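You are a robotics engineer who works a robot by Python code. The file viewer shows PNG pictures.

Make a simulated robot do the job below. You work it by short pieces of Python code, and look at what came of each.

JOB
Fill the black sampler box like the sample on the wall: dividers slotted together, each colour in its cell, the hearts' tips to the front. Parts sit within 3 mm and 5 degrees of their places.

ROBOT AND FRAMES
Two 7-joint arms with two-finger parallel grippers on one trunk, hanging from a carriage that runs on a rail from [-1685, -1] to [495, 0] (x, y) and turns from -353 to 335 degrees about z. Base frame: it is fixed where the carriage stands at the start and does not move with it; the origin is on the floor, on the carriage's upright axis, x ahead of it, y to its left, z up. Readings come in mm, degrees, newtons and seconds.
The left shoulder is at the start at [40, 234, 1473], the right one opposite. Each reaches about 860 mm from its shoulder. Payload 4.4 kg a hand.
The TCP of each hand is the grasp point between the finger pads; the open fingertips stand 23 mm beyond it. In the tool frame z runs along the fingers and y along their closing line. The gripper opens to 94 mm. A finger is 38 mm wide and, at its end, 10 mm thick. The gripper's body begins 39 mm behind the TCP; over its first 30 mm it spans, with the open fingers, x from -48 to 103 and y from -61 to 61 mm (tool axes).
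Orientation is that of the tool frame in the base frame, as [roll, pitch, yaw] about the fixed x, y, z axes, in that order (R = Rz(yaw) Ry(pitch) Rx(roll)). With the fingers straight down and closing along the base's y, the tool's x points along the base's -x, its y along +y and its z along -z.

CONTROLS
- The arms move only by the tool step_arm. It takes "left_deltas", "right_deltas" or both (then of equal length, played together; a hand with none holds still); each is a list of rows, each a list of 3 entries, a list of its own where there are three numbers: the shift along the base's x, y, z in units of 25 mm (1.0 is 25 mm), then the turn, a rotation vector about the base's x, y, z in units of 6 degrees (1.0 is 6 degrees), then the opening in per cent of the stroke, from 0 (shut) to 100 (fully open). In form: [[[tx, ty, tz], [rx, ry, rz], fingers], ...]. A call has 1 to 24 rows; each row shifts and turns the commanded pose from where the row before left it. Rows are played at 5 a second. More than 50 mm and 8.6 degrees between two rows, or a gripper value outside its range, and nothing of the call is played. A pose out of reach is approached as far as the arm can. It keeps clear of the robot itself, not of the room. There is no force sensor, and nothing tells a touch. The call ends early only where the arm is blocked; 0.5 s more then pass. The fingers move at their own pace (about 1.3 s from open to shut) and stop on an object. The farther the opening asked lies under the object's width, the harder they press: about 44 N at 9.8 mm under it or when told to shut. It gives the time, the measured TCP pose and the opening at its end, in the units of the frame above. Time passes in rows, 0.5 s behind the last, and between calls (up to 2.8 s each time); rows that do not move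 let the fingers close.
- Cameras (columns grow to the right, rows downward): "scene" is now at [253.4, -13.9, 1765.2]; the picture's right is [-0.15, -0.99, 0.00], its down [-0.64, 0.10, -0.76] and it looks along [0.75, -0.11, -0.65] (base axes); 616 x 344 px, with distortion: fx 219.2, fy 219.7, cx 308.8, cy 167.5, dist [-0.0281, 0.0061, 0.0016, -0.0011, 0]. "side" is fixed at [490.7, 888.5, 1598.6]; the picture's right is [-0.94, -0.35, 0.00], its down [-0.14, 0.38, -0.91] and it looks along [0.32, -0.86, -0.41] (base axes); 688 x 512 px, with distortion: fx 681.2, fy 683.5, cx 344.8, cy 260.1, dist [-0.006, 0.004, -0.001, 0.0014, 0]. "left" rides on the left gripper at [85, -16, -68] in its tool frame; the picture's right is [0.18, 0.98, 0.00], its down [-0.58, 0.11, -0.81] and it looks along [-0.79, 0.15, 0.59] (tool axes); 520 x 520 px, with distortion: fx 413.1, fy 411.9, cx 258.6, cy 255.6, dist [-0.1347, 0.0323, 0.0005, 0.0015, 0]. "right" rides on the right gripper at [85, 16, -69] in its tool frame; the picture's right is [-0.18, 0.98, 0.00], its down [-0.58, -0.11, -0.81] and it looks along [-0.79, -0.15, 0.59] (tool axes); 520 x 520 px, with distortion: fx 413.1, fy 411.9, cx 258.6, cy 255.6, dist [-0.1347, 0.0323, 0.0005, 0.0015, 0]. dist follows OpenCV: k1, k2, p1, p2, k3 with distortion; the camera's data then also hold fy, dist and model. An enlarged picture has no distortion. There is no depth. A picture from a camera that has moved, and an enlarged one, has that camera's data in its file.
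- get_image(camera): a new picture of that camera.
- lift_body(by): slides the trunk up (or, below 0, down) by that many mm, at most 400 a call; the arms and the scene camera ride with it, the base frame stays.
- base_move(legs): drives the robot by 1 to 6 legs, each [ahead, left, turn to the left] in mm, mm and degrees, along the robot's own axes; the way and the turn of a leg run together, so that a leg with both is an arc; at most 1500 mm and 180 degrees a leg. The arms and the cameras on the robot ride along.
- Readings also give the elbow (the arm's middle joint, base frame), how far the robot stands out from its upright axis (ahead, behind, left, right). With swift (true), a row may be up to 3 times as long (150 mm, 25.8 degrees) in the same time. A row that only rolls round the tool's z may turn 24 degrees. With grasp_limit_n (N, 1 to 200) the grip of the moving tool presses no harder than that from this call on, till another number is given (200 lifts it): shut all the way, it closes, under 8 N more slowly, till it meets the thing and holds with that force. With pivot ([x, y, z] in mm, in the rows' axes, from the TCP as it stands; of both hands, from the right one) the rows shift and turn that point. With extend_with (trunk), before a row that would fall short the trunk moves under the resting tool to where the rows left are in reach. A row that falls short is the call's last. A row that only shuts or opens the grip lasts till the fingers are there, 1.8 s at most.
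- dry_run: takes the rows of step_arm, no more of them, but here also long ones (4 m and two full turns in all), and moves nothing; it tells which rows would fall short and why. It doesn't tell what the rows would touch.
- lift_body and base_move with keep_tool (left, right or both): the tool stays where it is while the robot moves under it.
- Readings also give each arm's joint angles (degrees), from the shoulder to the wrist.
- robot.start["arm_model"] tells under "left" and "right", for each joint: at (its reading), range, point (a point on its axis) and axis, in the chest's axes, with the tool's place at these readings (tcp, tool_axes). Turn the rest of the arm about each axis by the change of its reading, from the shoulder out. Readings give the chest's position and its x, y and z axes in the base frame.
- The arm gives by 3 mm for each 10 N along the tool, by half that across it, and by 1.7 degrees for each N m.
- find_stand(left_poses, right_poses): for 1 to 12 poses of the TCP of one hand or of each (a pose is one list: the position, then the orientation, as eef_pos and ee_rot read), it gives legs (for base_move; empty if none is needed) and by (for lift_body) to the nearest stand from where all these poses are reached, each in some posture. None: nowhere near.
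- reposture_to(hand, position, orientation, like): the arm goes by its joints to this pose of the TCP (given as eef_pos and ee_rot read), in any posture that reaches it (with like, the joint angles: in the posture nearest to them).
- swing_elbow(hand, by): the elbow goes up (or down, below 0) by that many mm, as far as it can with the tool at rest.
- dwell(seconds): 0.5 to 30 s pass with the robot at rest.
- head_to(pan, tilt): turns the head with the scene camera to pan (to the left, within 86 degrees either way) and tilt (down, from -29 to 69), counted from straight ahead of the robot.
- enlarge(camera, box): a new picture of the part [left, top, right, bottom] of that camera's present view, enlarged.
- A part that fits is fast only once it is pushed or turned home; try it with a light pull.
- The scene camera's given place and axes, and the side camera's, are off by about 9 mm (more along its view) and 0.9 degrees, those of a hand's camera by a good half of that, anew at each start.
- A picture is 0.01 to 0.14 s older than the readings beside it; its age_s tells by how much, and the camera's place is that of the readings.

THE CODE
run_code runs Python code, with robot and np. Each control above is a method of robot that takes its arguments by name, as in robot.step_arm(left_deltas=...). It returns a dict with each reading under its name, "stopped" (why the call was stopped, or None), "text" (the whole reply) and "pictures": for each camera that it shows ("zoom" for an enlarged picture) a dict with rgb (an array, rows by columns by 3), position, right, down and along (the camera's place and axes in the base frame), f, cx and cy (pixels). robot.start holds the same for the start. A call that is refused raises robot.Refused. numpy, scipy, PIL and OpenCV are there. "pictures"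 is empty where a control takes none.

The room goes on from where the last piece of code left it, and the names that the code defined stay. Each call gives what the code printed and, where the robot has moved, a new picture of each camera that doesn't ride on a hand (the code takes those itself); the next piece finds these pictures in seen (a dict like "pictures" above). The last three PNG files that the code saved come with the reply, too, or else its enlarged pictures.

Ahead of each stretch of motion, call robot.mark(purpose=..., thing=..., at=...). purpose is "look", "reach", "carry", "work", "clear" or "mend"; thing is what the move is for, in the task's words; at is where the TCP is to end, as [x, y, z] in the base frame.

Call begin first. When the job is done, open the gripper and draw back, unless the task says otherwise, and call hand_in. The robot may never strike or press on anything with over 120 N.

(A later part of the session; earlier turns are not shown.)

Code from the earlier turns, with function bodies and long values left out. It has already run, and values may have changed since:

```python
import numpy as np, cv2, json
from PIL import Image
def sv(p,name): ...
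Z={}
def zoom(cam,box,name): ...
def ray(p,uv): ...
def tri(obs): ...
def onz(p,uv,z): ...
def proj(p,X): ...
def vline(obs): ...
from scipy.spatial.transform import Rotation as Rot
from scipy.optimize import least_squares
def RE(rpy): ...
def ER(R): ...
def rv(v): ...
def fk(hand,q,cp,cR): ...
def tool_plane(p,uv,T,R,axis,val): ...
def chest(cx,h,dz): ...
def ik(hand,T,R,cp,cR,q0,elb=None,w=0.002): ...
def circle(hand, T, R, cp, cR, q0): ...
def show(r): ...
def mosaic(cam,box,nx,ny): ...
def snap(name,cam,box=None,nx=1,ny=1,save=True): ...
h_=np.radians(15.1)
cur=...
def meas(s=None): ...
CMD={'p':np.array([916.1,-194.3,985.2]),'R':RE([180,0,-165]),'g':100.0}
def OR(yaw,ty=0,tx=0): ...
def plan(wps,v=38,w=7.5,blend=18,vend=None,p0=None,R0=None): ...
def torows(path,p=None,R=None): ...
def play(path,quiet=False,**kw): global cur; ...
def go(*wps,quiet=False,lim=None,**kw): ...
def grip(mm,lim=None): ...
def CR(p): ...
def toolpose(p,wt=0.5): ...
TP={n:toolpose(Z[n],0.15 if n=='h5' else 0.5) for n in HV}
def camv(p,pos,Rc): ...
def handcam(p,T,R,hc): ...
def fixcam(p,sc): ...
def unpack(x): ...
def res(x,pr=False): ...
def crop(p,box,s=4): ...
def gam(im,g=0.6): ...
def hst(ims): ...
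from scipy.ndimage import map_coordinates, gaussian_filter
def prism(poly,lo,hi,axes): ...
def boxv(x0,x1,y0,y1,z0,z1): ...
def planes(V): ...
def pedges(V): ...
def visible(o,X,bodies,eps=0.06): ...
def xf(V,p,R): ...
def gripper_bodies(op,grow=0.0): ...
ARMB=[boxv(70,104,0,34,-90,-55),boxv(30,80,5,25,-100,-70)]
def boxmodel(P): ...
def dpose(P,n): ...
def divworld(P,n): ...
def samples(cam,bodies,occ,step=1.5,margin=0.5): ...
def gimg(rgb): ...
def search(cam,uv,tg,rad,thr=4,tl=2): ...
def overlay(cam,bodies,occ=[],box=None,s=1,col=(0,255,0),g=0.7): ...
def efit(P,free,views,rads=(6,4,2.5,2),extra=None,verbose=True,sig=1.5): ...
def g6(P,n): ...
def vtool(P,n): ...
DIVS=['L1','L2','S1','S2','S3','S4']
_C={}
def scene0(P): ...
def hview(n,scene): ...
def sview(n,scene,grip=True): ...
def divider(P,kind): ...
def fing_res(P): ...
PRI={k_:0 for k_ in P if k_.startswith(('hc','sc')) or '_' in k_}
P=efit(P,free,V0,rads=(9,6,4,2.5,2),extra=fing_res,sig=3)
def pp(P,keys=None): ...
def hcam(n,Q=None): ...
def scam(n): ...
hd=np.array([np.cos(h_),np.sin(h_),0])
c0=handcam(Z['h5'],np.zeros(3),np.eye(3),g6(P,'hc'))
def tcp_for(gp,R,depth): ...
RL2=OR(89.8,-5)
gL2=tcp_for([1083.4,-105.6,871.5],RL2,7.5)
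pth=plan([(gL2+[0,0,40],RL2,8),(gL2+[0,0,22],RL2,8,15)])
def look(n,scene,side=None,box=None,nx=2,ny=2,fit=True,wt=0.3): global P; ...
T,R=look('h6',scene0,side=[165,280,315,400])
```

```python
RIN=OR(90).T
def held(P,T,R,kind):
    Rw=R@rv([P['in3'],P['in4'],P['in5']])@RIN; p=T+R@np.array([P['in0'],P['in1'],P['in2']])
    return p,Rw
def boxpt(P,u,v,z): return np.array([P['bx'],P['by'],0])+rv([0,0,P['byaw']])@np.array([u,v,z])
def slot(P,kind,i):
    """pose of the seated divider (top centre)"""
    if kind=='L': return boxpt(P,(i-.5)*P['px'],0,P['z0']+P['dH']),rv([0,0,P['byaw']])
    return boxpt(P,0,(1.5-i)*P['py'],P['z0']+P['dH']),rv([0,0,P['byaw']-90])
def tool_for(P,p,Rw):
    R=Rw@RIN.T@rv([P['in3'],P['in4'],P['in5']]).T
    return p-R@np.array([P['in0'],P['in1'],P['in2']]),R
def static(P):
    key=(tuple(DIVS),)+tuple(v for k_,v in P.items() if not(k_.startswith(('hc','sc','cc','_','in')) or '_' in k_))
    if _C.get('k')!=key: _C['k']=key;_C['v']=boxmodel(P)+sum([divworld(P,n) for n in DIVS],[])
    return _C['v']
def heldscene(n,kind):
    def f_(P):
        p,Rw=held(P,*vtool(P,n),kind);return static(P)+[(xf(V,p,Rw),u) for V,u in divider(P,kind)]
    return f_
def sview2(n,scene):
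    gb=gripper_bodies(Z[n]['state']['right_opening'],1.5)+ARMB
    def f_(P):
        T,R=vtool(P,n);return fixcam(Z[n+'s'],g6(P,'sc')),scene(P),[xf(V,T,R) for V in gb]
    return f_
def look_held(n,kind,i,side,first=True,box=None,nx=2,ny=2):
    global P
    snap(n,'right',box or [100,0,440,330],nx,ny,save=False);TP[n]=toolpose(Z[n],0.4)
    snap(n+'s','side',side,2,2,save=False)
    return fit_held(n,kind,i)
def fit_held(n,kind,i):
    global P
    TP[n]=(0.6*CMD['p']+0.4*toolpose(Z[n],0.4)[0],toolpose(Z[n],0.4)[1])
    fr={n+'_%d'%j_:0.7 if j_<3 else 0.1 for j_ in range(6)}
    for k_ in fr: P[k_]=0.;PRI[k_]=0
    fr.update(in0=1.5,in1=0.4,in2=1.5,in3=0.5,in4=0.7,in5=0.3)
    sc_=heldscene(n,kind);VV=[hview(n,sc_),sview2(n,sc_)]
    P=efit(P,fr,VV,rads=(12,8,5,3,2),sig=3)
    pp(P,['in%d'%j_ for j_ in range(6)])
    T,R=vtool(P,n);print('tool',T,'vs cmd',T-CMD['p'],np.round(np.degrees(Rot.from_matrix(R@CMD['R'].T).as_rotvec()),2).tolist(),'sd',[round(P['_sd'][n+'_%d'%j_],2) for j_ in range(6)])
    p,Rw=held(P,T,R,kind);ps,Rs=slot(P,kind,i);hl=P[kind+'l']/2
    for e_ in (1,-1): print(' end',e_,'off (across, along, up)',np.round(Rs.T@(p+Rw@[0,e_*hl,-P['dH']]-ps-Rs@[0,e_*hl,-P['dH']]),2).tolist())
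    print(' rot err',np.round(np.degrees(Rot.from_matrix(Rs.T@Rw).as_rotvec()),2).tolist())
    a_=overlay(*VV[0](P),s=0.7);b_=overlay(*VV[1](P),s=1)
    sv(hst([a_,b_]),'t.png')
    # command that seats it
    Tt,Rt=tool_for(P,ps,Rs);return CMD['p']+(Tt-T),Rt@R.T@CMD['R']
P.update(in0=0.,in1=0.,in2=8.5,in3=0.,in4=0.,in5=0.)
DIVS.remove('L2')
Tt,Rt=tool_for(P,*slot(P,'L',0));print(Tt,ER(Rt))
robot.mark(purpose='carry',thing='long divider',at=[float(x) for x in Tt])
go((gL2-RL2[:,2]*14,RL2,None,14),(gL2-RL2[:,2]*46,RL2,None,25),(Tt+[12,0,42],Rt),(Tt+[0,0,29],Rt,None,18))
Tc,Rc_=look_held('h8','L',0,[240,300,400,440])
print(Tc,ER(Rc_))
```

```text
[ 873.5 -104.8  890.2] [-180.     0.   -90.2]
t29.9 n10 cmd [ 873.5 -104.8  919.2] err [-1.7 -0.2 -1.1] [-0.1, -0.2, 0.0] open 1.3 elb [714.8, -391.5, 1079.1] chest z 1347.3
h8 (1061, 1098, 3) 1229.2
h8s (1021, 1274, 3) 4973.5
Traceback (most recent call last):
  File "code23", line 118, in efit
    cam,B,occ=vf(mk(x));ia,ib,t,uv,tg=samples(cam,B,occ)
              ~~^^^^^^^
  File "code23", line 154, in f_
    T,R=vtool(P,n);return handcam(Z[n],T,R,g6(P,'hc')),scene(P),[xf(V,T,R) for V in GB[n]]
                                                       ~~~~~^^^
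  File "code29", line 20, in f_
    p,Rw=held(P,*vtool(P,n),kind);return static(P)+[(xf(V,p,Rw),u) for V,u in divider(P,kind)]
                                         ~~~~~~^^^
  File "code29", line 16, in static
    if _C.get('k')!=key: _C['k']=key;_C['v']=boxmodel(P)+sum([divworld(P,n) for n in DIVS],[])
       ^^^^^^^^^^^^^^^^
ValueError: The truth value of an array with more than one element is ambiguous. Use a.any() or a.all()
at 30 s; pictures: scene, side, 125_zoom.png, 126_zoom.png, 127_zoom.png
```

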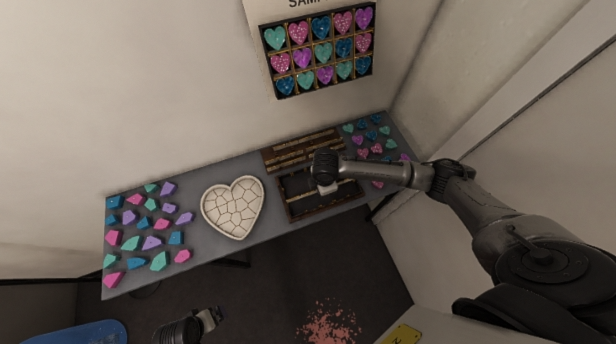

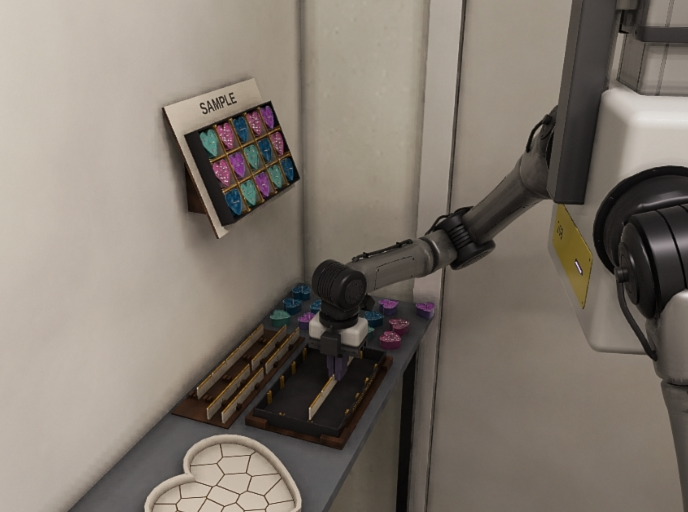

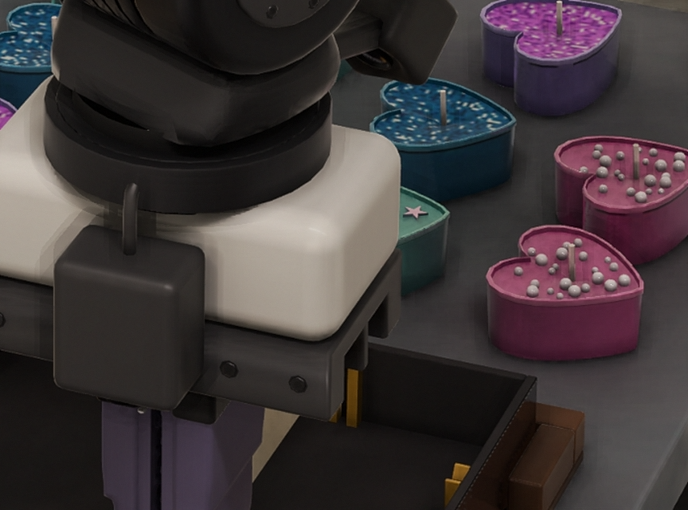

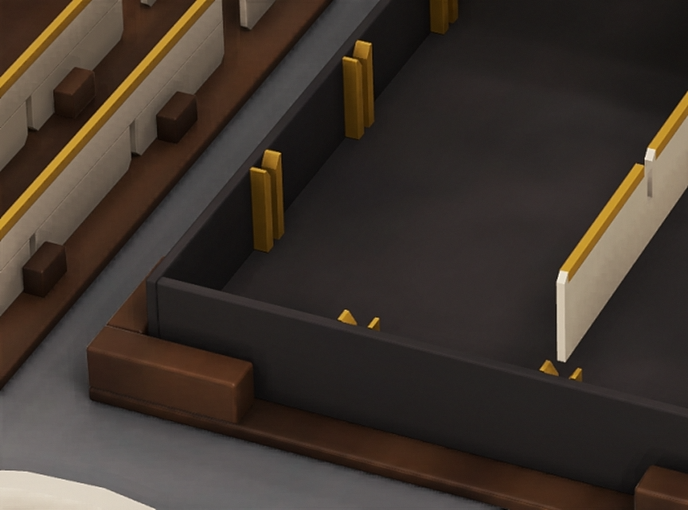

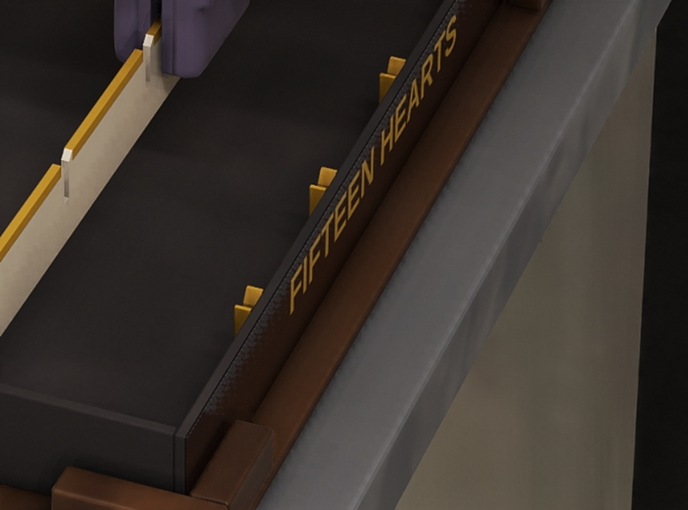

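```python
_C.clear()
# calibrate head camera on c3 (same stand)
CB=[265,125,375,235]
snap('h8c','scene',CB,1,2,save=False)
snap('h8','right',save=False)
cc0=Z['c3']
pts=[((236,552),'S1',1),((436,488),'S1',-1),((247,588),'S2',1),((449,523),'S2',-1),((280,477),'L1',1),((600,378),'L1',-1)]
Xs=[dpose(P,n)[0]+dpose(P,n)[1]@np.array([0,e_*(P[n[0]+'l']/2-1),-1]) for uv,n,e_ in pts]
s=least_squares(lambda x:np.r_[(proj(fixcam(cc0,x),np.array(Xs))-np.array([p_[0] for p_ in pts])).ravel(),x[:3]/8,x[3:]/.7],np.zeros(6));print(s.x,s.fun)
for i in range(6): P['cc%d'%i]=s.x[i];PRI['cc%d'%i]=s.x[i]
def cview(n,scene):
    gb=gripper_bodies(Z[n]['state']['right_opening'],1.5)+ARMB+[boxv(-55,55,-55,55,-215,-110)]
    def f_(P):
        T,R=vtool(P,n);return fixcam(Z[n+'c'],g6(P,'cc')),scene(P),[xf(V,T,R) for V in gb]
    return f_
def fit_held(n,kind,i,showit=True):
    global P
    TP[n]=(0.5*CMD['p']+0.5*toolpose(Z[n],0.4)[0],toolpose(Z[n],0.4)[1])
    fr={n+'_%d'%j_:0.7 if j_<3 else 0.1 for j_ in range(6)}
    for k_ in fr: P[k_]=0.;PRI[k_]=0
    fr.update(in0=1.5,in1=0.4,in2=1.5,in3=0.5,in4=0.7,in5=0.3)
    fr.update({'cc%d'%j_:3 if j_<3 else .3 for j_ in range(6)})
    sc_=heldscene(n,kind);VV=[hview(n,sc_),sview2(n,sc_),cview(n,sc_)]
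    P=efit(P,{k_:v for k_,v in fr.items() if k_[:2]=='cc'},[cview(n,static)],rads=(8,5,3),sig=3,verbose=False)
    P=efit(P,fr,VV,rads=(12,8,5,3,2),sig=3)
    for j_ in range(6): PRI['cc%d'%j_]=P['cc%d'%j_]
    pp(P,['in%d'%j_ for j_ in range(6)])
    T,R=vtool(P,n);print('tool',T,'vs cmd',T-CMD['p'],np.round(np.degrees(Rot.from_matrix(R@CMD['R'].T).as_rotvec()),2).tolist(),'sd',[round(float(P['_sd'][n+'_%d'%j_]),2) for j_ in range(6)])
    p,Rw=held(P,T,R,kind);ps,Rs=slot(P,kind,i);hl=P[kind+'l']/2
    for e_ in (1,-1): print(' end',e_,'off (across, along, up)',np.round(Rs.T@(p+Rw@[0,e_*hl,-P['dH']]-ps-Rs@[0,e_*hl,-P['dH']]),2).tolist())
    print(' rot err',np.round(np.degrees(Rot.from_matrix(Rs.T@Rw).as_rotvec()),2).tolist())
    if showit:
        ims=[overlay(*V(P)) for V in VV];ims=[cv2.resize(x,None,fx=560/x.shape[0],fy=560/x.shape[0],interpolation=cv2.INTER_AREA) for x in ims]
        sv(hst(ims),'t.png')
    Tt,Rt=tool_for(P,ps,Rs);return CMD['p']+(Tt-T),Rt@R.T@CMD['R']
def look_held(n,kind,i,side=[240,300,400,440]):
    snap(n,'right',save=False);snap(n+'s','side',side,2,2,save=False);snap(n+'c','scene',CB,1,2,save=False)
    return fit_held(n,kind,i)
Tc,Rc_=fit_held('h8','L',0);print(Tc,ER(Rc_))
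```

```text
h8c (653, 616, 3) 1222.6
h8 (1134, 1706, 3) 1219.6
[-6.1 -1.4 -6.7  0.  -0.3  0.7] [-0.2  0.5 -0.8  0.4 -0.1 -0.   0.1 -0.9  0.4 -0.3  0.7  0.3 -0.8 -0.2 -0.8  0.1 -0.4  0.9]
n/med [(582, 0.15), (1523, 0.43), (1504, 0.2)]
in0 -0.22(0.22), in1 -0.04(0.07), in2 8.53(0.27), in3 0.04(0.25), in4 -0.04(0.23), in5 0.15(0.08)
tool [ 872.  -104.6  918.2] vs cmd [-1.4  0.3 -1. ] [-0.08, -0.18, 0.02] sd [0.06, 0.09, 0.12, 0.07, 0.05, 0.03]
 end 1 off (across, along, up) [-0.96, 0.45, 27.89]
 end -1 off (across, along, up) [-1.54, 0.45, 28.07]
 rot err [-0.04, -0.22, -0.13]
[ 874.8 -105.3  891.3] [179.8   0.  -90.1]
at 30 s; pictures: none, as the robot has not moved
```

View /workdir/runs/start0/t.png

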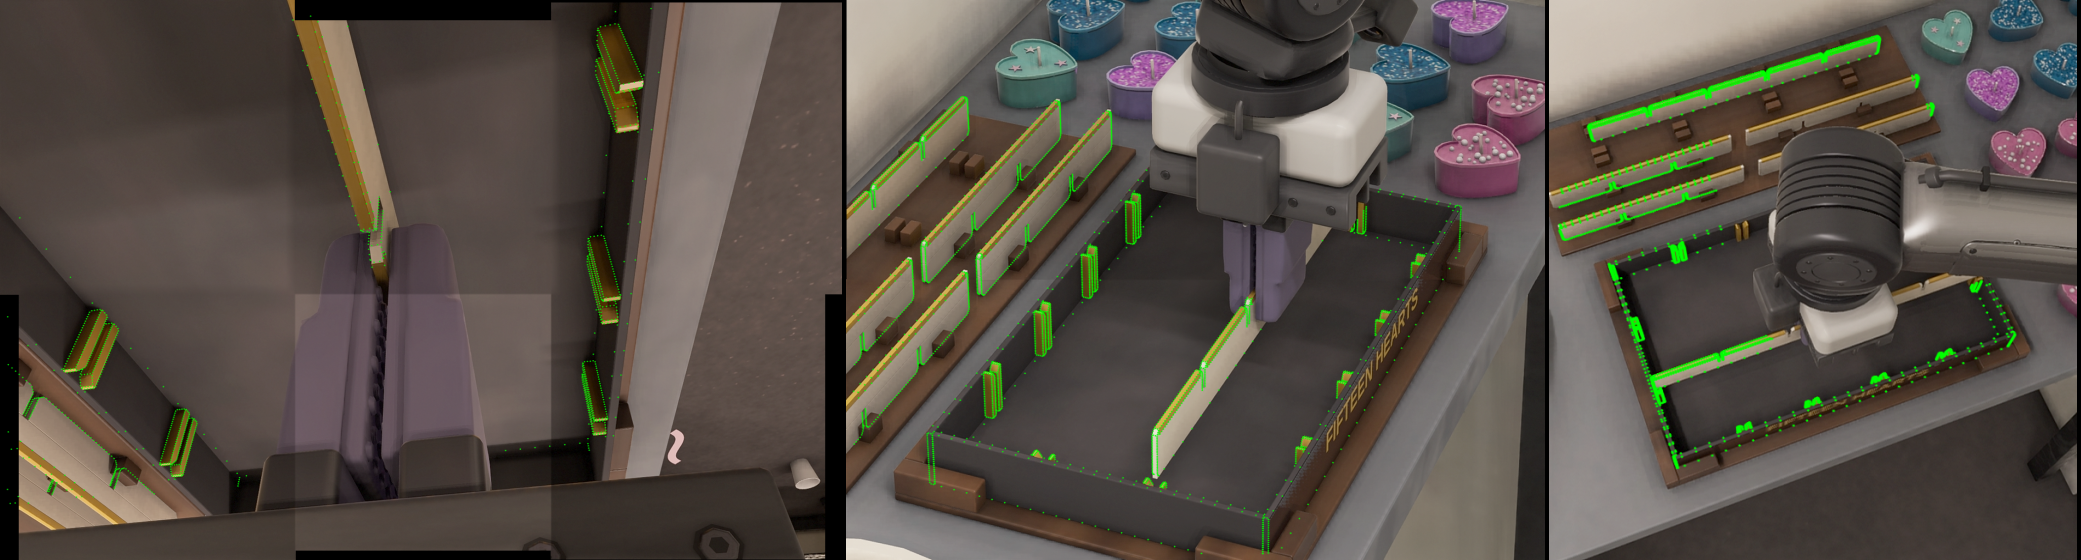

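```python
go((Tc+[0,0,25.5],Rc_,None,5),(Tc+[0,0,17],Rc_,None,6))
Tc,Rc_=look_held('h9','L',0);print(Tc,ER(Rc_))
im=np.array(Image.open('t.png'));sv(cv2.resize(im,None,fx=.7,fy=.7,interpolation=cv2.INTER_AREA),'t.png')
```

```text
t31.0 n4 cmd [ 874.8 -105.3  908.3] err [-1.9  1.   1.6] [0.06, 0.08, -0.03] open 1.3 elb [710.8, -387.4, 1078.5] chest z 1347.3
h9 (1134, 1706, 3) 1219.6
h9s (1021, 1274, 3) 4973.5
h9c (653, 616, 3) 1222.6
n/med [(535, 0.14), (1502, 0.44), (1472, 0.18)]
in0 -0.32(0.22), in1 -0.14(0.06), in2 8.58(0.25), in3 0.03(0.25), in4 0.00(0.23), in5 0.26(0.08)
tool [ 873.7 -104.5  908.5] vs cmd [-1.1  0.8  0.2] [0.03, 0.08, 0.0] sd [0.06, 0.08, 0.12, 0.08, 0.05, 0.04]
 end 1 off (across, along, up) [0.5, 0.65, 18.29]
 end -1 off (across, along, up) [-0.08, 0.65, 18.0]
 rot err [0.07, 0.27, -0.13]
[ 874.5 -105.9  890.1] [-180.    -0.   -89.9]
at 31 s; pictures: scene, side, t.png
```

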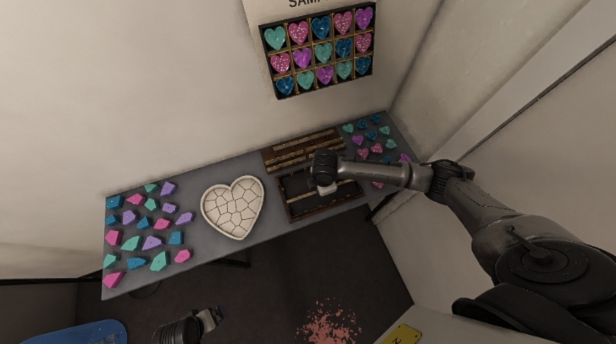

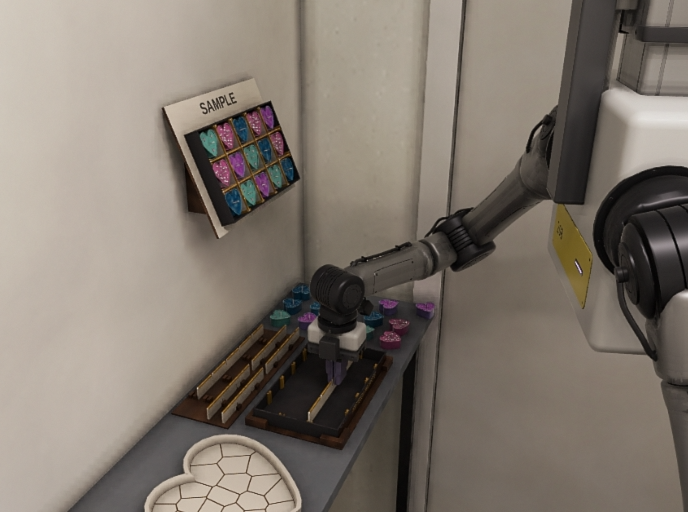

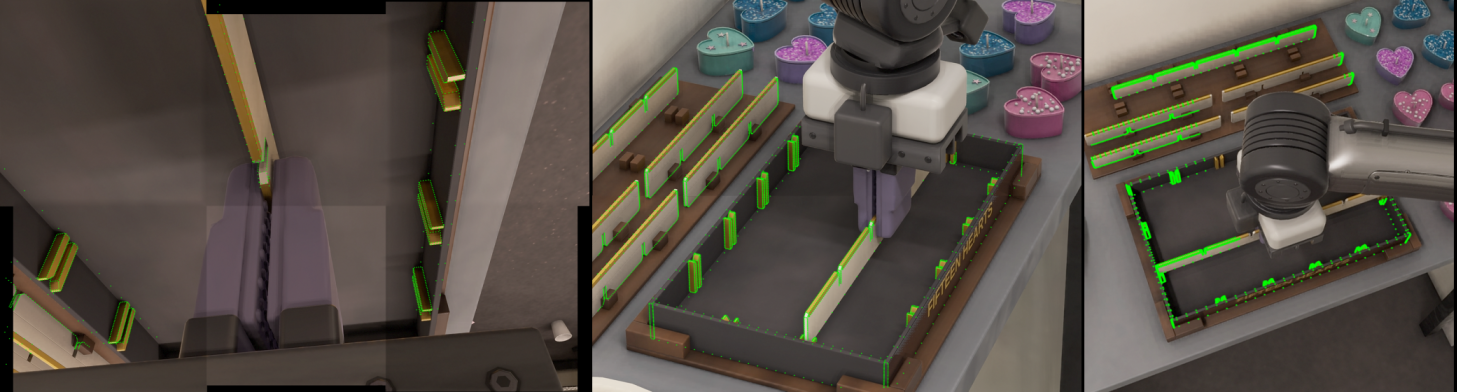

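```python
def small(f=.7):
    im=np.array(Image.open('t.png'));sv(cv2.resize(im,None,fx=f,fy=f,interpolation=cv2.INTER_AREA),'t.png')
robot.mark(purpose='work',thing='long divider',at=[float(x) for x in Tc])
go((Tc+[0,0,-0.8],Rc_,None,7))
_=look_held('h10','L',0);small()
```

```text
t32.1 n4 cmd [ 874.5 -105.9  889.3] err [0.9 0.  0.3] [0.22, 0.04, 0.04] open 1.3 elb [708.3, -386.6, 1075.4] chest z 1347.3
h10 (1134, 1706, 3) 1219.6
h10s (1021, 1274, 3) 4973.5
h10c (653, 616, 3) 1222.6
n/med [(263, 0.91), (1375, 0.48), (1431, 0.25)]
in0 -0.94(0.28), in1 -0.49(0.09), in2 8.76(0.30), in3 -0.04(0.33), in4 -0.52(0.38), in5 0.50(0.14)
tool [ 874.8 -107.2  889.8] vs cmd [ 0.3 -1.3  0.5] [0.11, 0.07, -0.02] sd [0.07, 0.13, 0.22, 0.09, 0.08, 0.07]
 end 1 off (across, along, up) [2.35, -1.22, 0.66]
 end -1 off (across, along, up) [1.19, -1.21, -2.06]
 rot err [0.61, 0.07, -0.26]
at 32 s; pictures: scene, side, t.png
```

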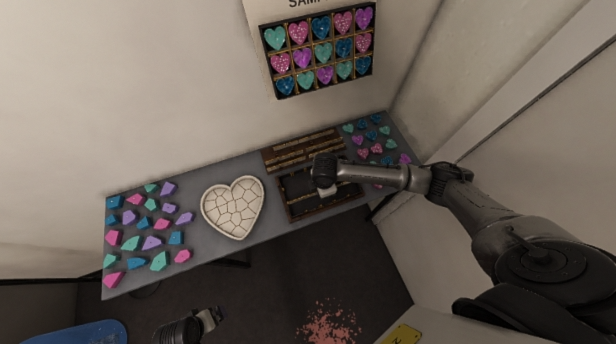

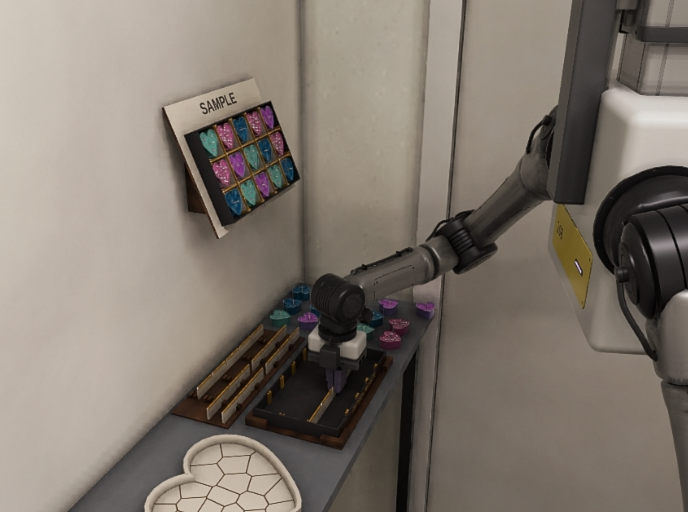

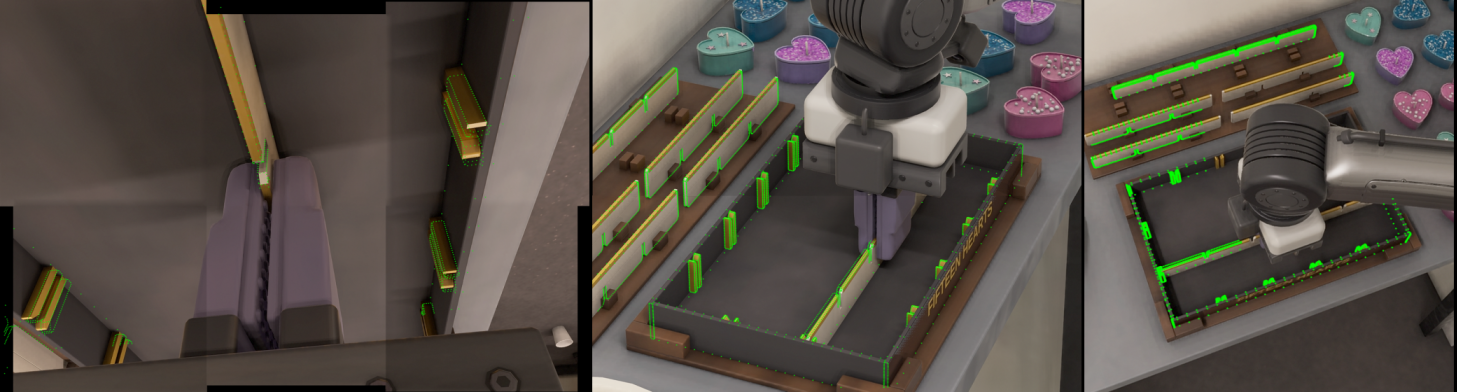

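```python
import itertools
def coarse(P,grid,views,rad=40,pri=None):
    """grid: {key: offsets}; linearised exhaustive search on edge strength"""
    keys=list(grid);G=np.array(list(itertools.product(*[grid[k_] for k_ in keys])),float);tot=np.zeros(len(G))
    for vf in views:
        cam,B,occ=vf(P);ia,ib,t,uv,tg=samples(cam,B,occ)
        if len(uv)==0: continue
        if len(uv)>500: sel=np.random.RandomState(0).choice(len(uv),500,replace=False);ia,ib,t,uv,tg=ia[sel],ib[sel],t[sel],uv[sel],tg[sel]
        nr=np.stack([-tg[:,1],tg[:,0]],1);J=[]
        for k_ in keys:
            Q=dict(P);Q[k_]+=0.05;c2,B2,_=vf(Q);AV=np.vstack([V for V,u in B2]);J.append(((proj(c2,AV[ia]+(AV[ib]-AV[ia])*t[:,None])-uv)*nr).sum(1)/0.05)
        J=np.array(J);im=gimg(cam['rgb']);ss=np.arange(-rad-1,rad+1.01,1.)
        pts=uv[:,None,None,:]+ss[None,:,None,None]*nr[:,None,None,:]+np.linspace(-2,2,3)[None,None,:,None]*tg[:,None,None,:]
        pr=np.stack([map_coordinates(im[...,c_],[pts[...,1],pts[...,0]],order=1,mode='nearest') for c_ in range(3)],-1).mean(2)
        g=np.sqrt(np.minimum(np.nan_to_num(np.linalg.norm(pr[:,2:]-pr[:,:-2],axis=2)),60));g=gaussian_filter(g,(0,1.0))
        for c0_ in range(0,len(G),4000):
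            idx=np.clip(np.rint(G[c0_:c0_+4000]@J+rad),0,2*rad).astype(int)
            tot[c0_:c0_+4000]+=g[np.arange(len(uv))[None,:],idx].sum(1)
    Q=dict(P);b_=G[tot.argmax()]
    for k_,d in zip(keys,b_): Q[k_]+=d
    return Q
def locate(n,scene=None):
    """tool pose of view n from the fixed scene"""
    global P
    tp=toolpose(Z[n],0.4);cm=Z[n].setdefault('cmd',CMD['p'].copy());TP[n]=(0.5*cm+0.5*tp[0],tp[1])
    fr={n+'_%d'%j_:0.9 if j_<3 else 0.1 for j_ in range(6)}
    for k_ in fr: P[k_]=0.;PRI[k_]=0
    V=[hview(n,scene or static)];g_=np.arange(-2.4,2.41,0.2)
    P=coarse(P,{n+'_%d'%j_:g_ for j_ in range(3)},V)
    P=efit(P,fr,V,rads=(4,3,2),sig=3,verbose=False)
    return fr
def fit_held(n,kind,i,showit=True):
    global P
    fr=locate(n)
    fr.update(in0=1.5,in1=0.3,in2=1.5,in3=0.5,in4=0.7,in5=0.3)
    fr.update({'cc%d'%j_:3 if j_<3 else .3 for j_ in range(6)})
    sc_=heldscene(n,kind);VV=[hview(n,sc_),sview2(n,sc_),cview(n,sc_)]
    P=efit(P,{k_:v for k_,v in fr.items() if k_[:2]=='cc'},[cview(n,static)],rads=(6,4,2),sig=3,verbose=False)
    g_=np.arange(-3,3.01,0.15);P=coarse(P,{'in0':g_,'in2':g_},VV[:2])
    P=efit(P,fr,VV,rads=(5,3,2),sig=3)
    for j_ in range(6): PRI['cc%d'%j_]=P['cc%d'%j_]
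    pp(P,['in%d'%j_ for j_ in range(6)])
    T,R=vtool(P,n);print('tool',T,'vs cmd',T-CMD['p'],np.round(np.degrees(Rot.from_matrix(R@CMD['R'].T).as_rotvec()),2).tolist())
    p,Rw=held(P,T,R,kind);ps,Rs=slot(P,kind,i);hl=P[kind+'l']/2
    for e_ in (1,-1): print(' end',e_,'off (across, along, up)',np.round(Rs.T@(p+Rw@[0,e_*hl,-P['dH']]-ps-Rs@[0,e_*hl,-P['dH']]),2).tolist())
    print(' rot err',np.round(np.degrees(Rot.from_matrix(Rs.T@Rw).as_rotvec()),2).tolist())
    if showit:
        ims=[overlay(*V(P)) for V in VV];ims=[cv2.resize(x,None,fx=400/x.shape[0],fy=400/x.shape[0],interpolation=cv2.INTER_AREA) for x in ims]
        sv(hst(ims),'t.png')
    Tt,Rt=tool_for(P,ps,Rs);return CMD['p']+(Tt-T),Rt@R.T@CMD['R']
P.update(in0=-0.3,in1=-0.1,in2=8.55,in3=0.,in4=0.,in5=0.2)
_=fit_held('h10','L',0)
```

```text
n/med [(378, 0.21), (1474, 0.43), (1405, 0.09)]
in0 -0.15(0.23), in1 -0.04(0.07), in2 8.23(0.25), in3 0.10(0.26), in4 0.08(0.29), in5 0.25(0.10)
tool [ 873.8 -105.3  890.1] vs cmd [-0.6  0.6  0.8] [0.1, 0.04, 0.05]
 end 1 off (across, along, up) [0.34, -0.31, 0.1]
 end -1 off (across, along, up) [0.61, -0.31, 0.12]
 rot err [-0.0, -0.1, 0.06]
at 32 s; pictures: t.png
```

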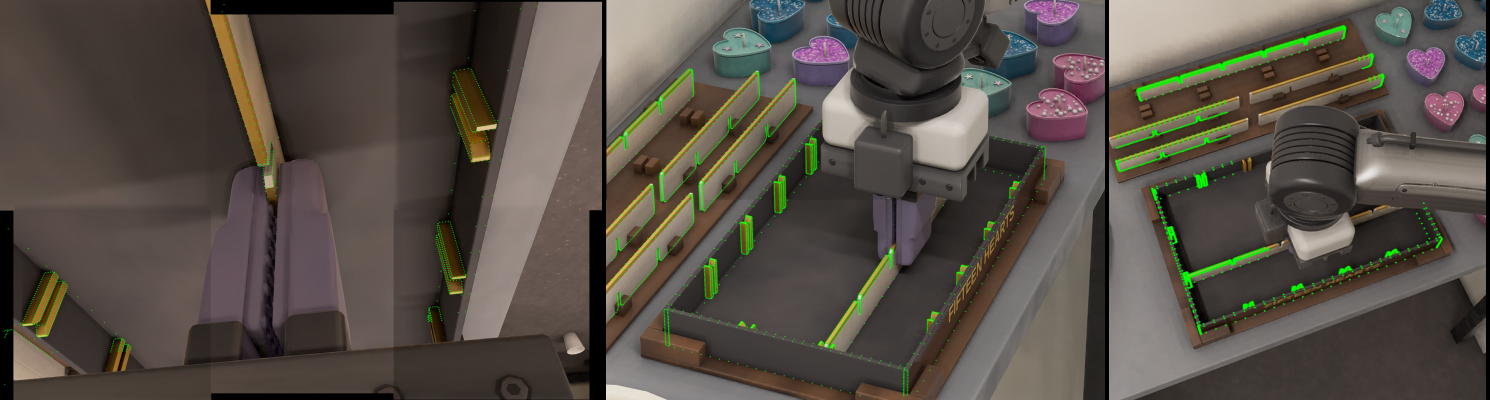

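```python
def seat(name,kind,i):
    ps,Rs=slot(P,kind,i);P[name+'x'],P[name+'y'],P[name+'z']=ps;P[name+'a']=ER(Rs)[2];P[name+'r']=0.;P[name+'t']=0.
    if name not in DIVS: DIVS.append(name)
seat('L2','L',0)
RL1=OR(89.4,-18);gL1=tcp_for([1099.05,-116,872.2],RL1,7.5);print(gL1,gL1-RL1[:,2]*50)
robot.mark(purpose='clear',thing='long divider',at=[874.5,-106,925])
grip(20)
robot.mark(purpose='reach',thing='second long divider',at=[float(x) for x in gL1])
go((CMD['p']+[0,0,24],CMD['R'],None,22),(CMD['p']+[15,0,44],CMD['R']),(gL1-RL1[:,2]*50+[-25,0,0],RL1),(gL1-RL1[:,2]*44,RL1,None,22),(gL1-RL1[:,2]*27,RL1,None,14))
def look(n,side=None,box=None,nx=3,ny=2):
    snap(n,'right',box,nx,ny,save=False)
    if side: snap(n+'s','side',side,save=False)
    locate(n);T,R=vtool(P,n)
    print('tool by vision',T,'vs cmd',T-CMD['p'],np.round(np.degrees(Rot.from_matrix(R@CMD['R'].T).as_rotvec()),2).tolist())
    ims=[overlay(*hview(n,static)(P))]+([Z[n+'s']['rgb']] if side else [])
    sv(hst([cv2.resize(x,None,fx=510/x.shape[0],fy=510/x.shape[0],interpolation=cv2.INTER_AREA) for x in ims]),'t.png')
    return T,R
T,R=look('h11',side=[165,280,315,400]);print(cur['stands out'])
```

```text
[1094.3 -116.   886.9] [1078.8 -116.   934.5]
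t32.9 n1 cmd [ 874.5 -105.9  889.3] err [0.8 0.  0.3] [0.22, 0.04, 0.04] open 20.2 elb [708.3, -386.6, 1075.4] chest z 1347.3
t35.2 n10 cmd [1085.9 -116.   912.6] err [ 0.3 -0.6  0.1] [-0.08, 0.4, 0.17] open 20.2 elb [783.7, -321.2, 1107.6] chest z 1347.3
h11 (1134, 1706, 3) 1219.6
h11s (510, 688, 3) 2895.0
tool by vision [1085.9 -116.9  913.3] vs cmd [-0.  -0.9  0.7] [-0.09, 0.31, 0.21]
[655.0, 94.0, 463.0, 492.0]
at 35 s; pictures: scene, side, t.png
```

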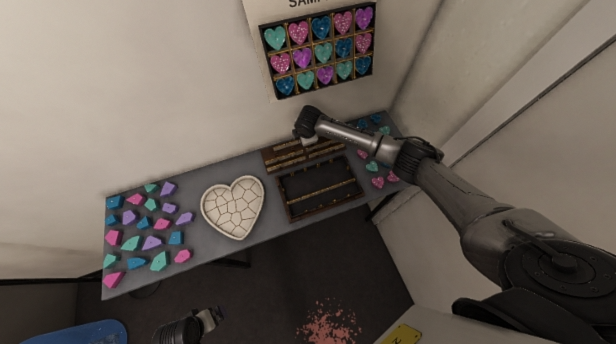

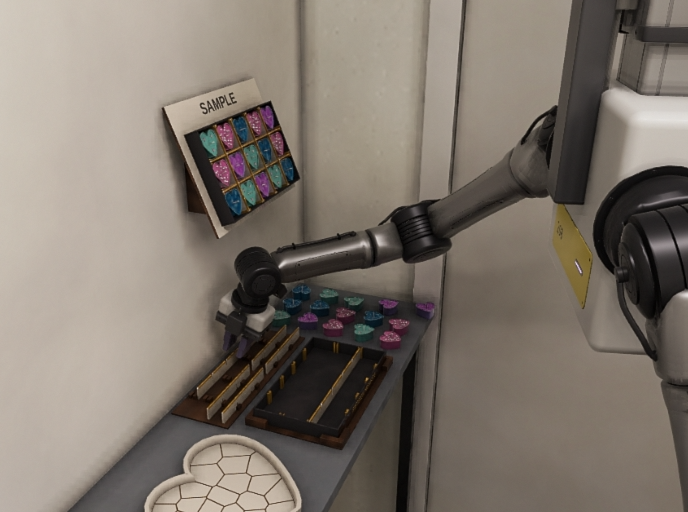

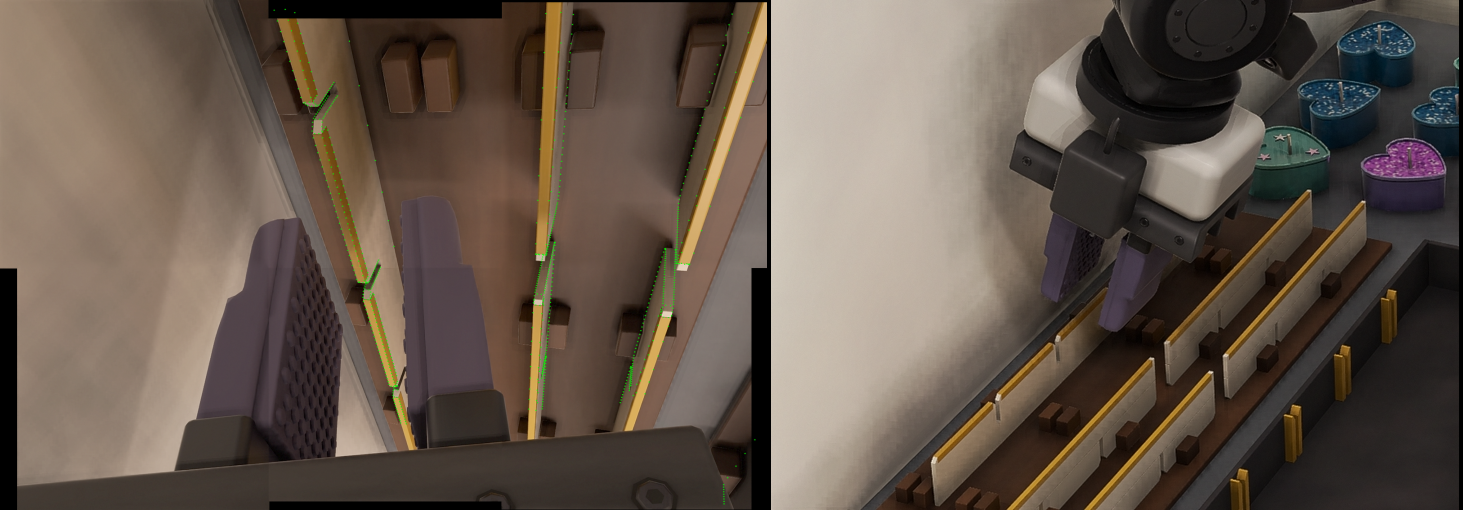

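```python
c_=hcam('h11');k_=1134/510
for uv in [(390,112),(412,55),(348,305),(350,290),(525,347),(545,347),(565,320),(545,110)]: print(uv,onz(c_,(uv[0]*k_,uv[1]*k_),863))
c_=fixcam(Z['h11s'],g6(P,'sc'))
for uv in [(1145,325),(1160,320),(1052,410),(1070,412),(1222,255)]: print(uv,onz(c_,(uv[0]-771,uv[1]),863))
```

```text
(390, 112) [1091.7 -140.   863. ]
(412, 55) [1084.4 -152.3  863. ]
(348, 305) [1120.7  -70.7  863. ]
(350, 290) [1117.9  -78.5  863. ]
(525, 347) [1059.9  -58.8  863. ]
(545, 347) [1053.5  -60.   863. ]
(565, 320) [1048.3  -74.1  863. ]
(545, 110) [1056.8 -139.7  863. ]
(1145, 325) [1082.9 -143.9  863. ]
(1160, 320) [1078.4 -150.5  863. ]
(1052, 410) [1088.   -65.3  863. ]
(1070, 412) [1079.7  -66.9  863. ]
(1222, 255) [1078.2 -215.   863. ]
at 35 s; pictures: none, as the robot has not moved
```

```python
go((gL1+[0,0.5,-0.5],RL1),v=11)
grip(0,lim=25)
def peek(n,side,box=[100,0,440,330]):
    snap(n,'right',box,2,2,save=False);snap(n+'s','side',side,save=False)
    sv(hst([cv2.resize(gam(Z[n]['rgb'],.7),None,fx=.48,fy=.48,interpolation=cv2.INTER_AREA),Z[n+'s']['rgb']]),'t.png')
peek('h12',[165,290,315,410])
```

```text
t36.5 n4 cmd [1094.3 -115.5  886.4] err [-0.4 -0.3 -0.9] [-0.08, 0.4, 0.07] open 20.2 elb [785.5, -306.5, 1102.5] chest z 1347.3
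t37.6 n1 cmd [1094.3 -115.5  886.4] err [-0.3 -0.3 -1. ] [-0.08, 0.2, 0.27] open 1.3 elb [785.5, -306.5, 1102.5] chest z 1347.3
h12 (1061, 1098, 3) 1229.2
h12s (510, 688, 3) 2893.0
at 38 s; pictures: scene, side, t.png
```

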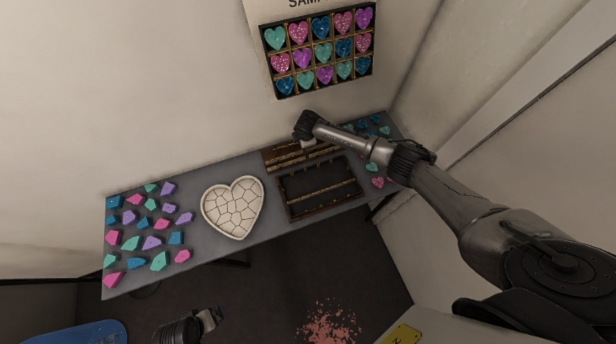

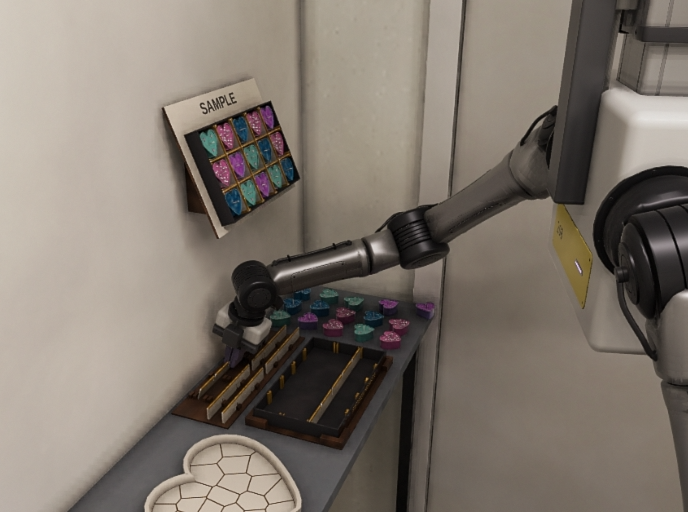

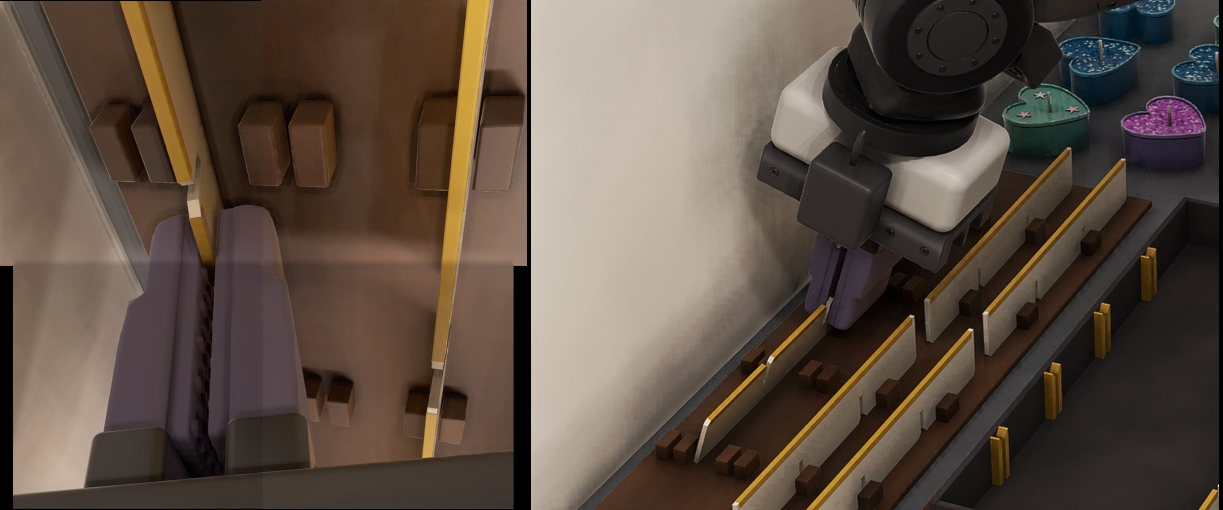

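```python
DIVS.remove('L1')
P.update(in0=6.2,in1=-0.05,in2=8.4,in3=0.,in4=0.,in5=0.2)
Tt,Rt=tool_for(P,*slot(P,'L',1));print(Tt,ER(Rt))
robot.mark(purpose='carry',thing='second long divider',at=[float(x) for x in Tt])
p0=CMD['p'].copy()
go((p0-RL1[:,2]*14,RL1,None,14),(p0-RL1[:,2]*48,RL1,None,25),(Tt+[14,0,42],Rt),(Tt+[0.5,0,29],Rt,None,16))
Tc,Rc_=look_held('h13','L',1);print(Tc,ER(Rc_))
```

```text
[925.5 -98.8 890.1] [-180.    0.  -90.]
t39.8 n9 cmd [926.  -98.8 919.1] err [-1.4 -0.5  1.5] [-0.2, 0.2, -0.1] open 1.3 elb [739.6, -367.1, 1085.3] chest z 1347.3
h13 (1134, 1706, 3) 1219.6
h13s (1021, 1274, 3) 4973.5
h13c (653, 616, 3) 1222.6
n/med [(937, 0.24), (1659, 0.57), (1449, 0.19)]
in0 5.67(0.20), in1 -0.00(0.06), in2 8.21(0.23), in3 0.06(0.25), in4 -0.05(0.23), in5 0.19(0.09)
tool [923.4 -99.2 920.1] vs cmd [-2.6 -0.4  0.9] [-0.22, 0.16, -0.06]
 end 1 off (across, along, up) [-2.09, 0.03, 29.77]
 end -1 off (across, along, up) [-2.3, 0.03, 30.5]
 rot err [-0.16, 0.1, -0.05]
[928.1 -98.9 889. ] [-179.9    0.2  -90. ]
at 40 s; pictures: scene, side, t.png
```

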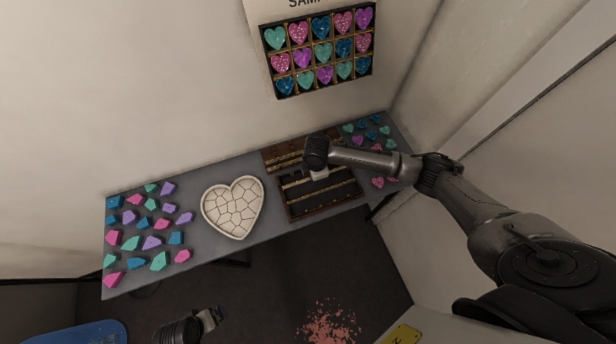

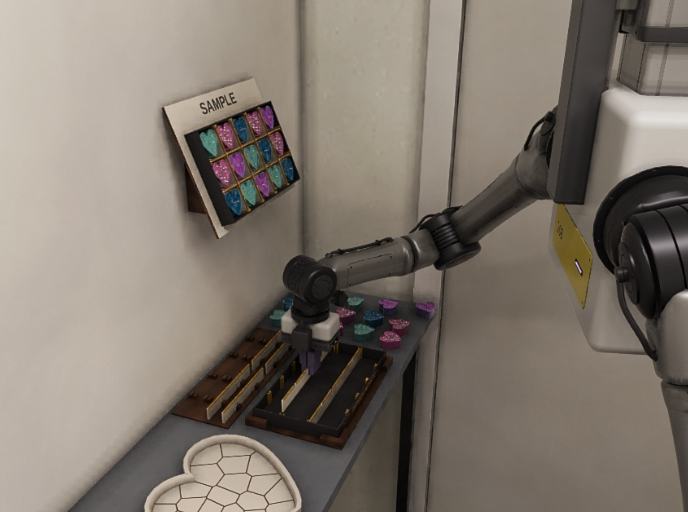

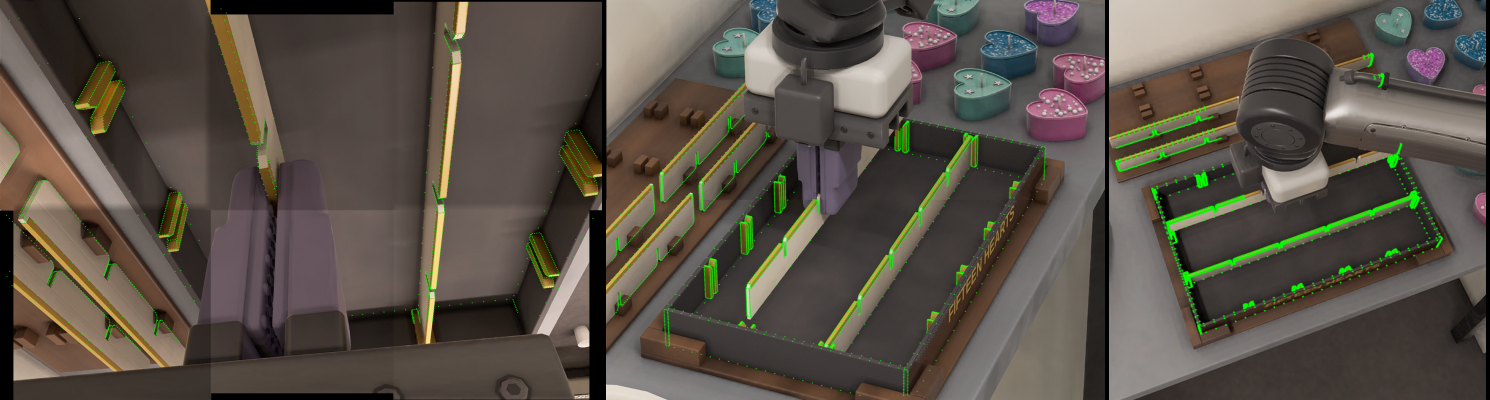

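```python
Tc=Tc+[-0.8,0,0]
go((Tc+[0,0,27],Rc_,None,5),(Tc+[0,0,18],Rc_,None,6))
Tc,Rc_=look_held('h14','L',1);print(Tc,ER(Rc_))
```

```text
t41.0 n4 cmd [927.3 -98.9 907. ] err [-1.   1.   1.1] [0.14, 0.11, -0.05] open 1.3 elb [734.1, -364.2, 1081.2] chest z 1347.3
h14 (1134, 1706, 3) 1219.6
h14s (1021, 1274, 3) 4973.5
h14c (653, 616, 3) 1222.6
n/med [(784, 0.3), (1170, 0.6), (1436, 0.23)]
in0 5.56(0.20), in1 -0.09(0.06), in2 8.38(0.23), in3 0.04(0.27), in4 -0.04(0.24), in5 0.27(0.09)
tool [926.  -99.5 907.9] vs cmd [-1.3 -0.5  0.9] [0.07, 0.03, -0.01]
 end 1 off (across, along, up) [0.73, 0.14, 18.42]
 end -1 off (across, along, up) [0.58, 0.14, 17.18]
 rot err [0.28, -0.12, -0.03]
[926.7 -98.9 889.2] [180.   -0.1 -89.9]
at 41 s; pictures: scene, side, t.png
```

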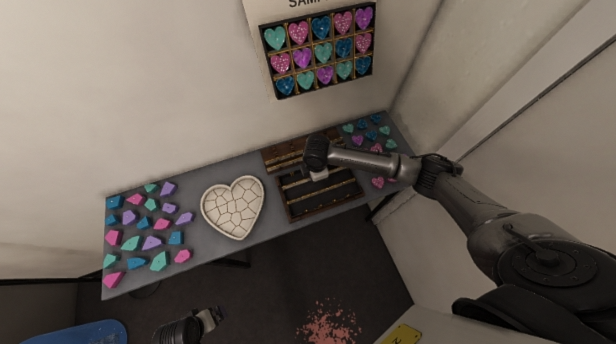

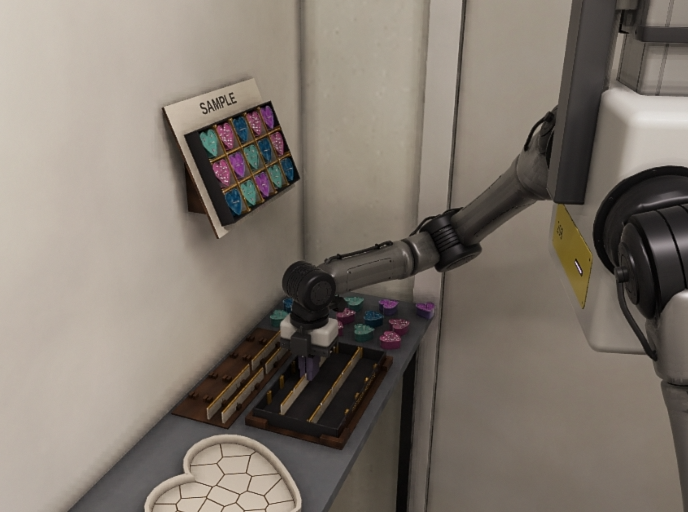

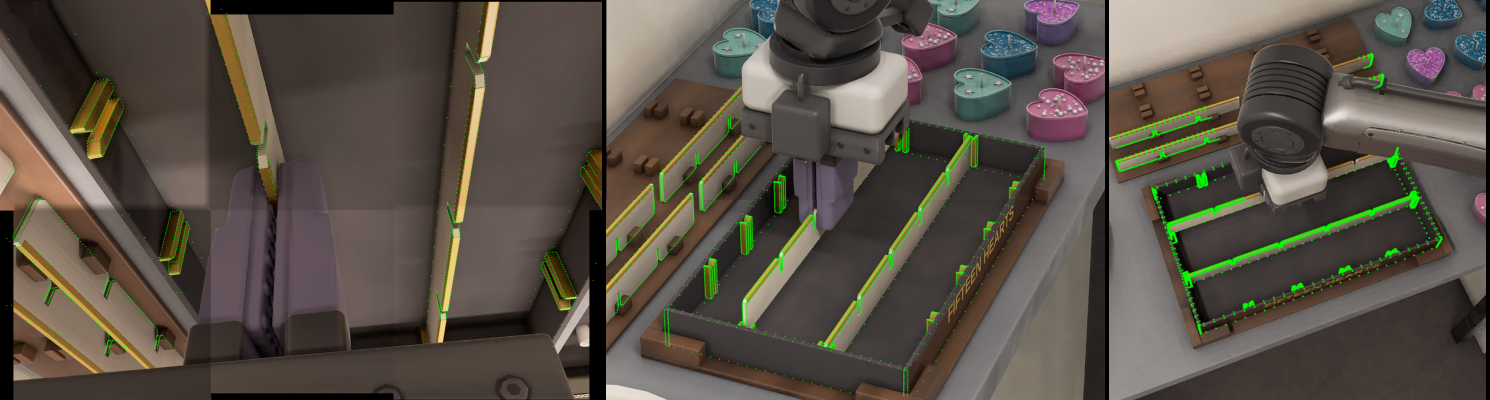

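```python
robot.mark(purpose='work',thing='second long divider',at=[float(x) for x in Tc])
go((Tc+[0,0,-0.8],Rc_,None,7))
_=look_held('h15','L',1)
```

```text
t42.3 n4 cmd [926.7 -98.9 888.4] err [ 0.3 -0.5  1.9] [0.11, 0.19, 0.02] open 1.3 elb [733.5, -359.4, 1075.3] chest z 1347.4
h15 (1134, 1706, 3) 1219.6
h15s (1021, 1274, 3) 4973.5
h15c (653, 616, 3) 1222.6
n/med [(602, 0.24), (1518, 0.6), (1399, 0.19)]
in0 5.74(0.22), in1 -0.01(0.07), in2 8.30(0.25), in3 0.10(0.26), in4 -0.08(0.27), in5 0.17(0.11)
tool [925.5 -98.8 890.1] vs cmd [-1.2  0.1  1.7] [0.14, 0.09, -0.04]
 end 1 off (across, along, up) [-0.22, 0.52, 0.28]
 end -1 off (across, along, up) [0.11, 0.52, -0.23]
 rot err [0.11, 0.0, 0.07]
at 42 s; pictures: scene, side, t.png
```

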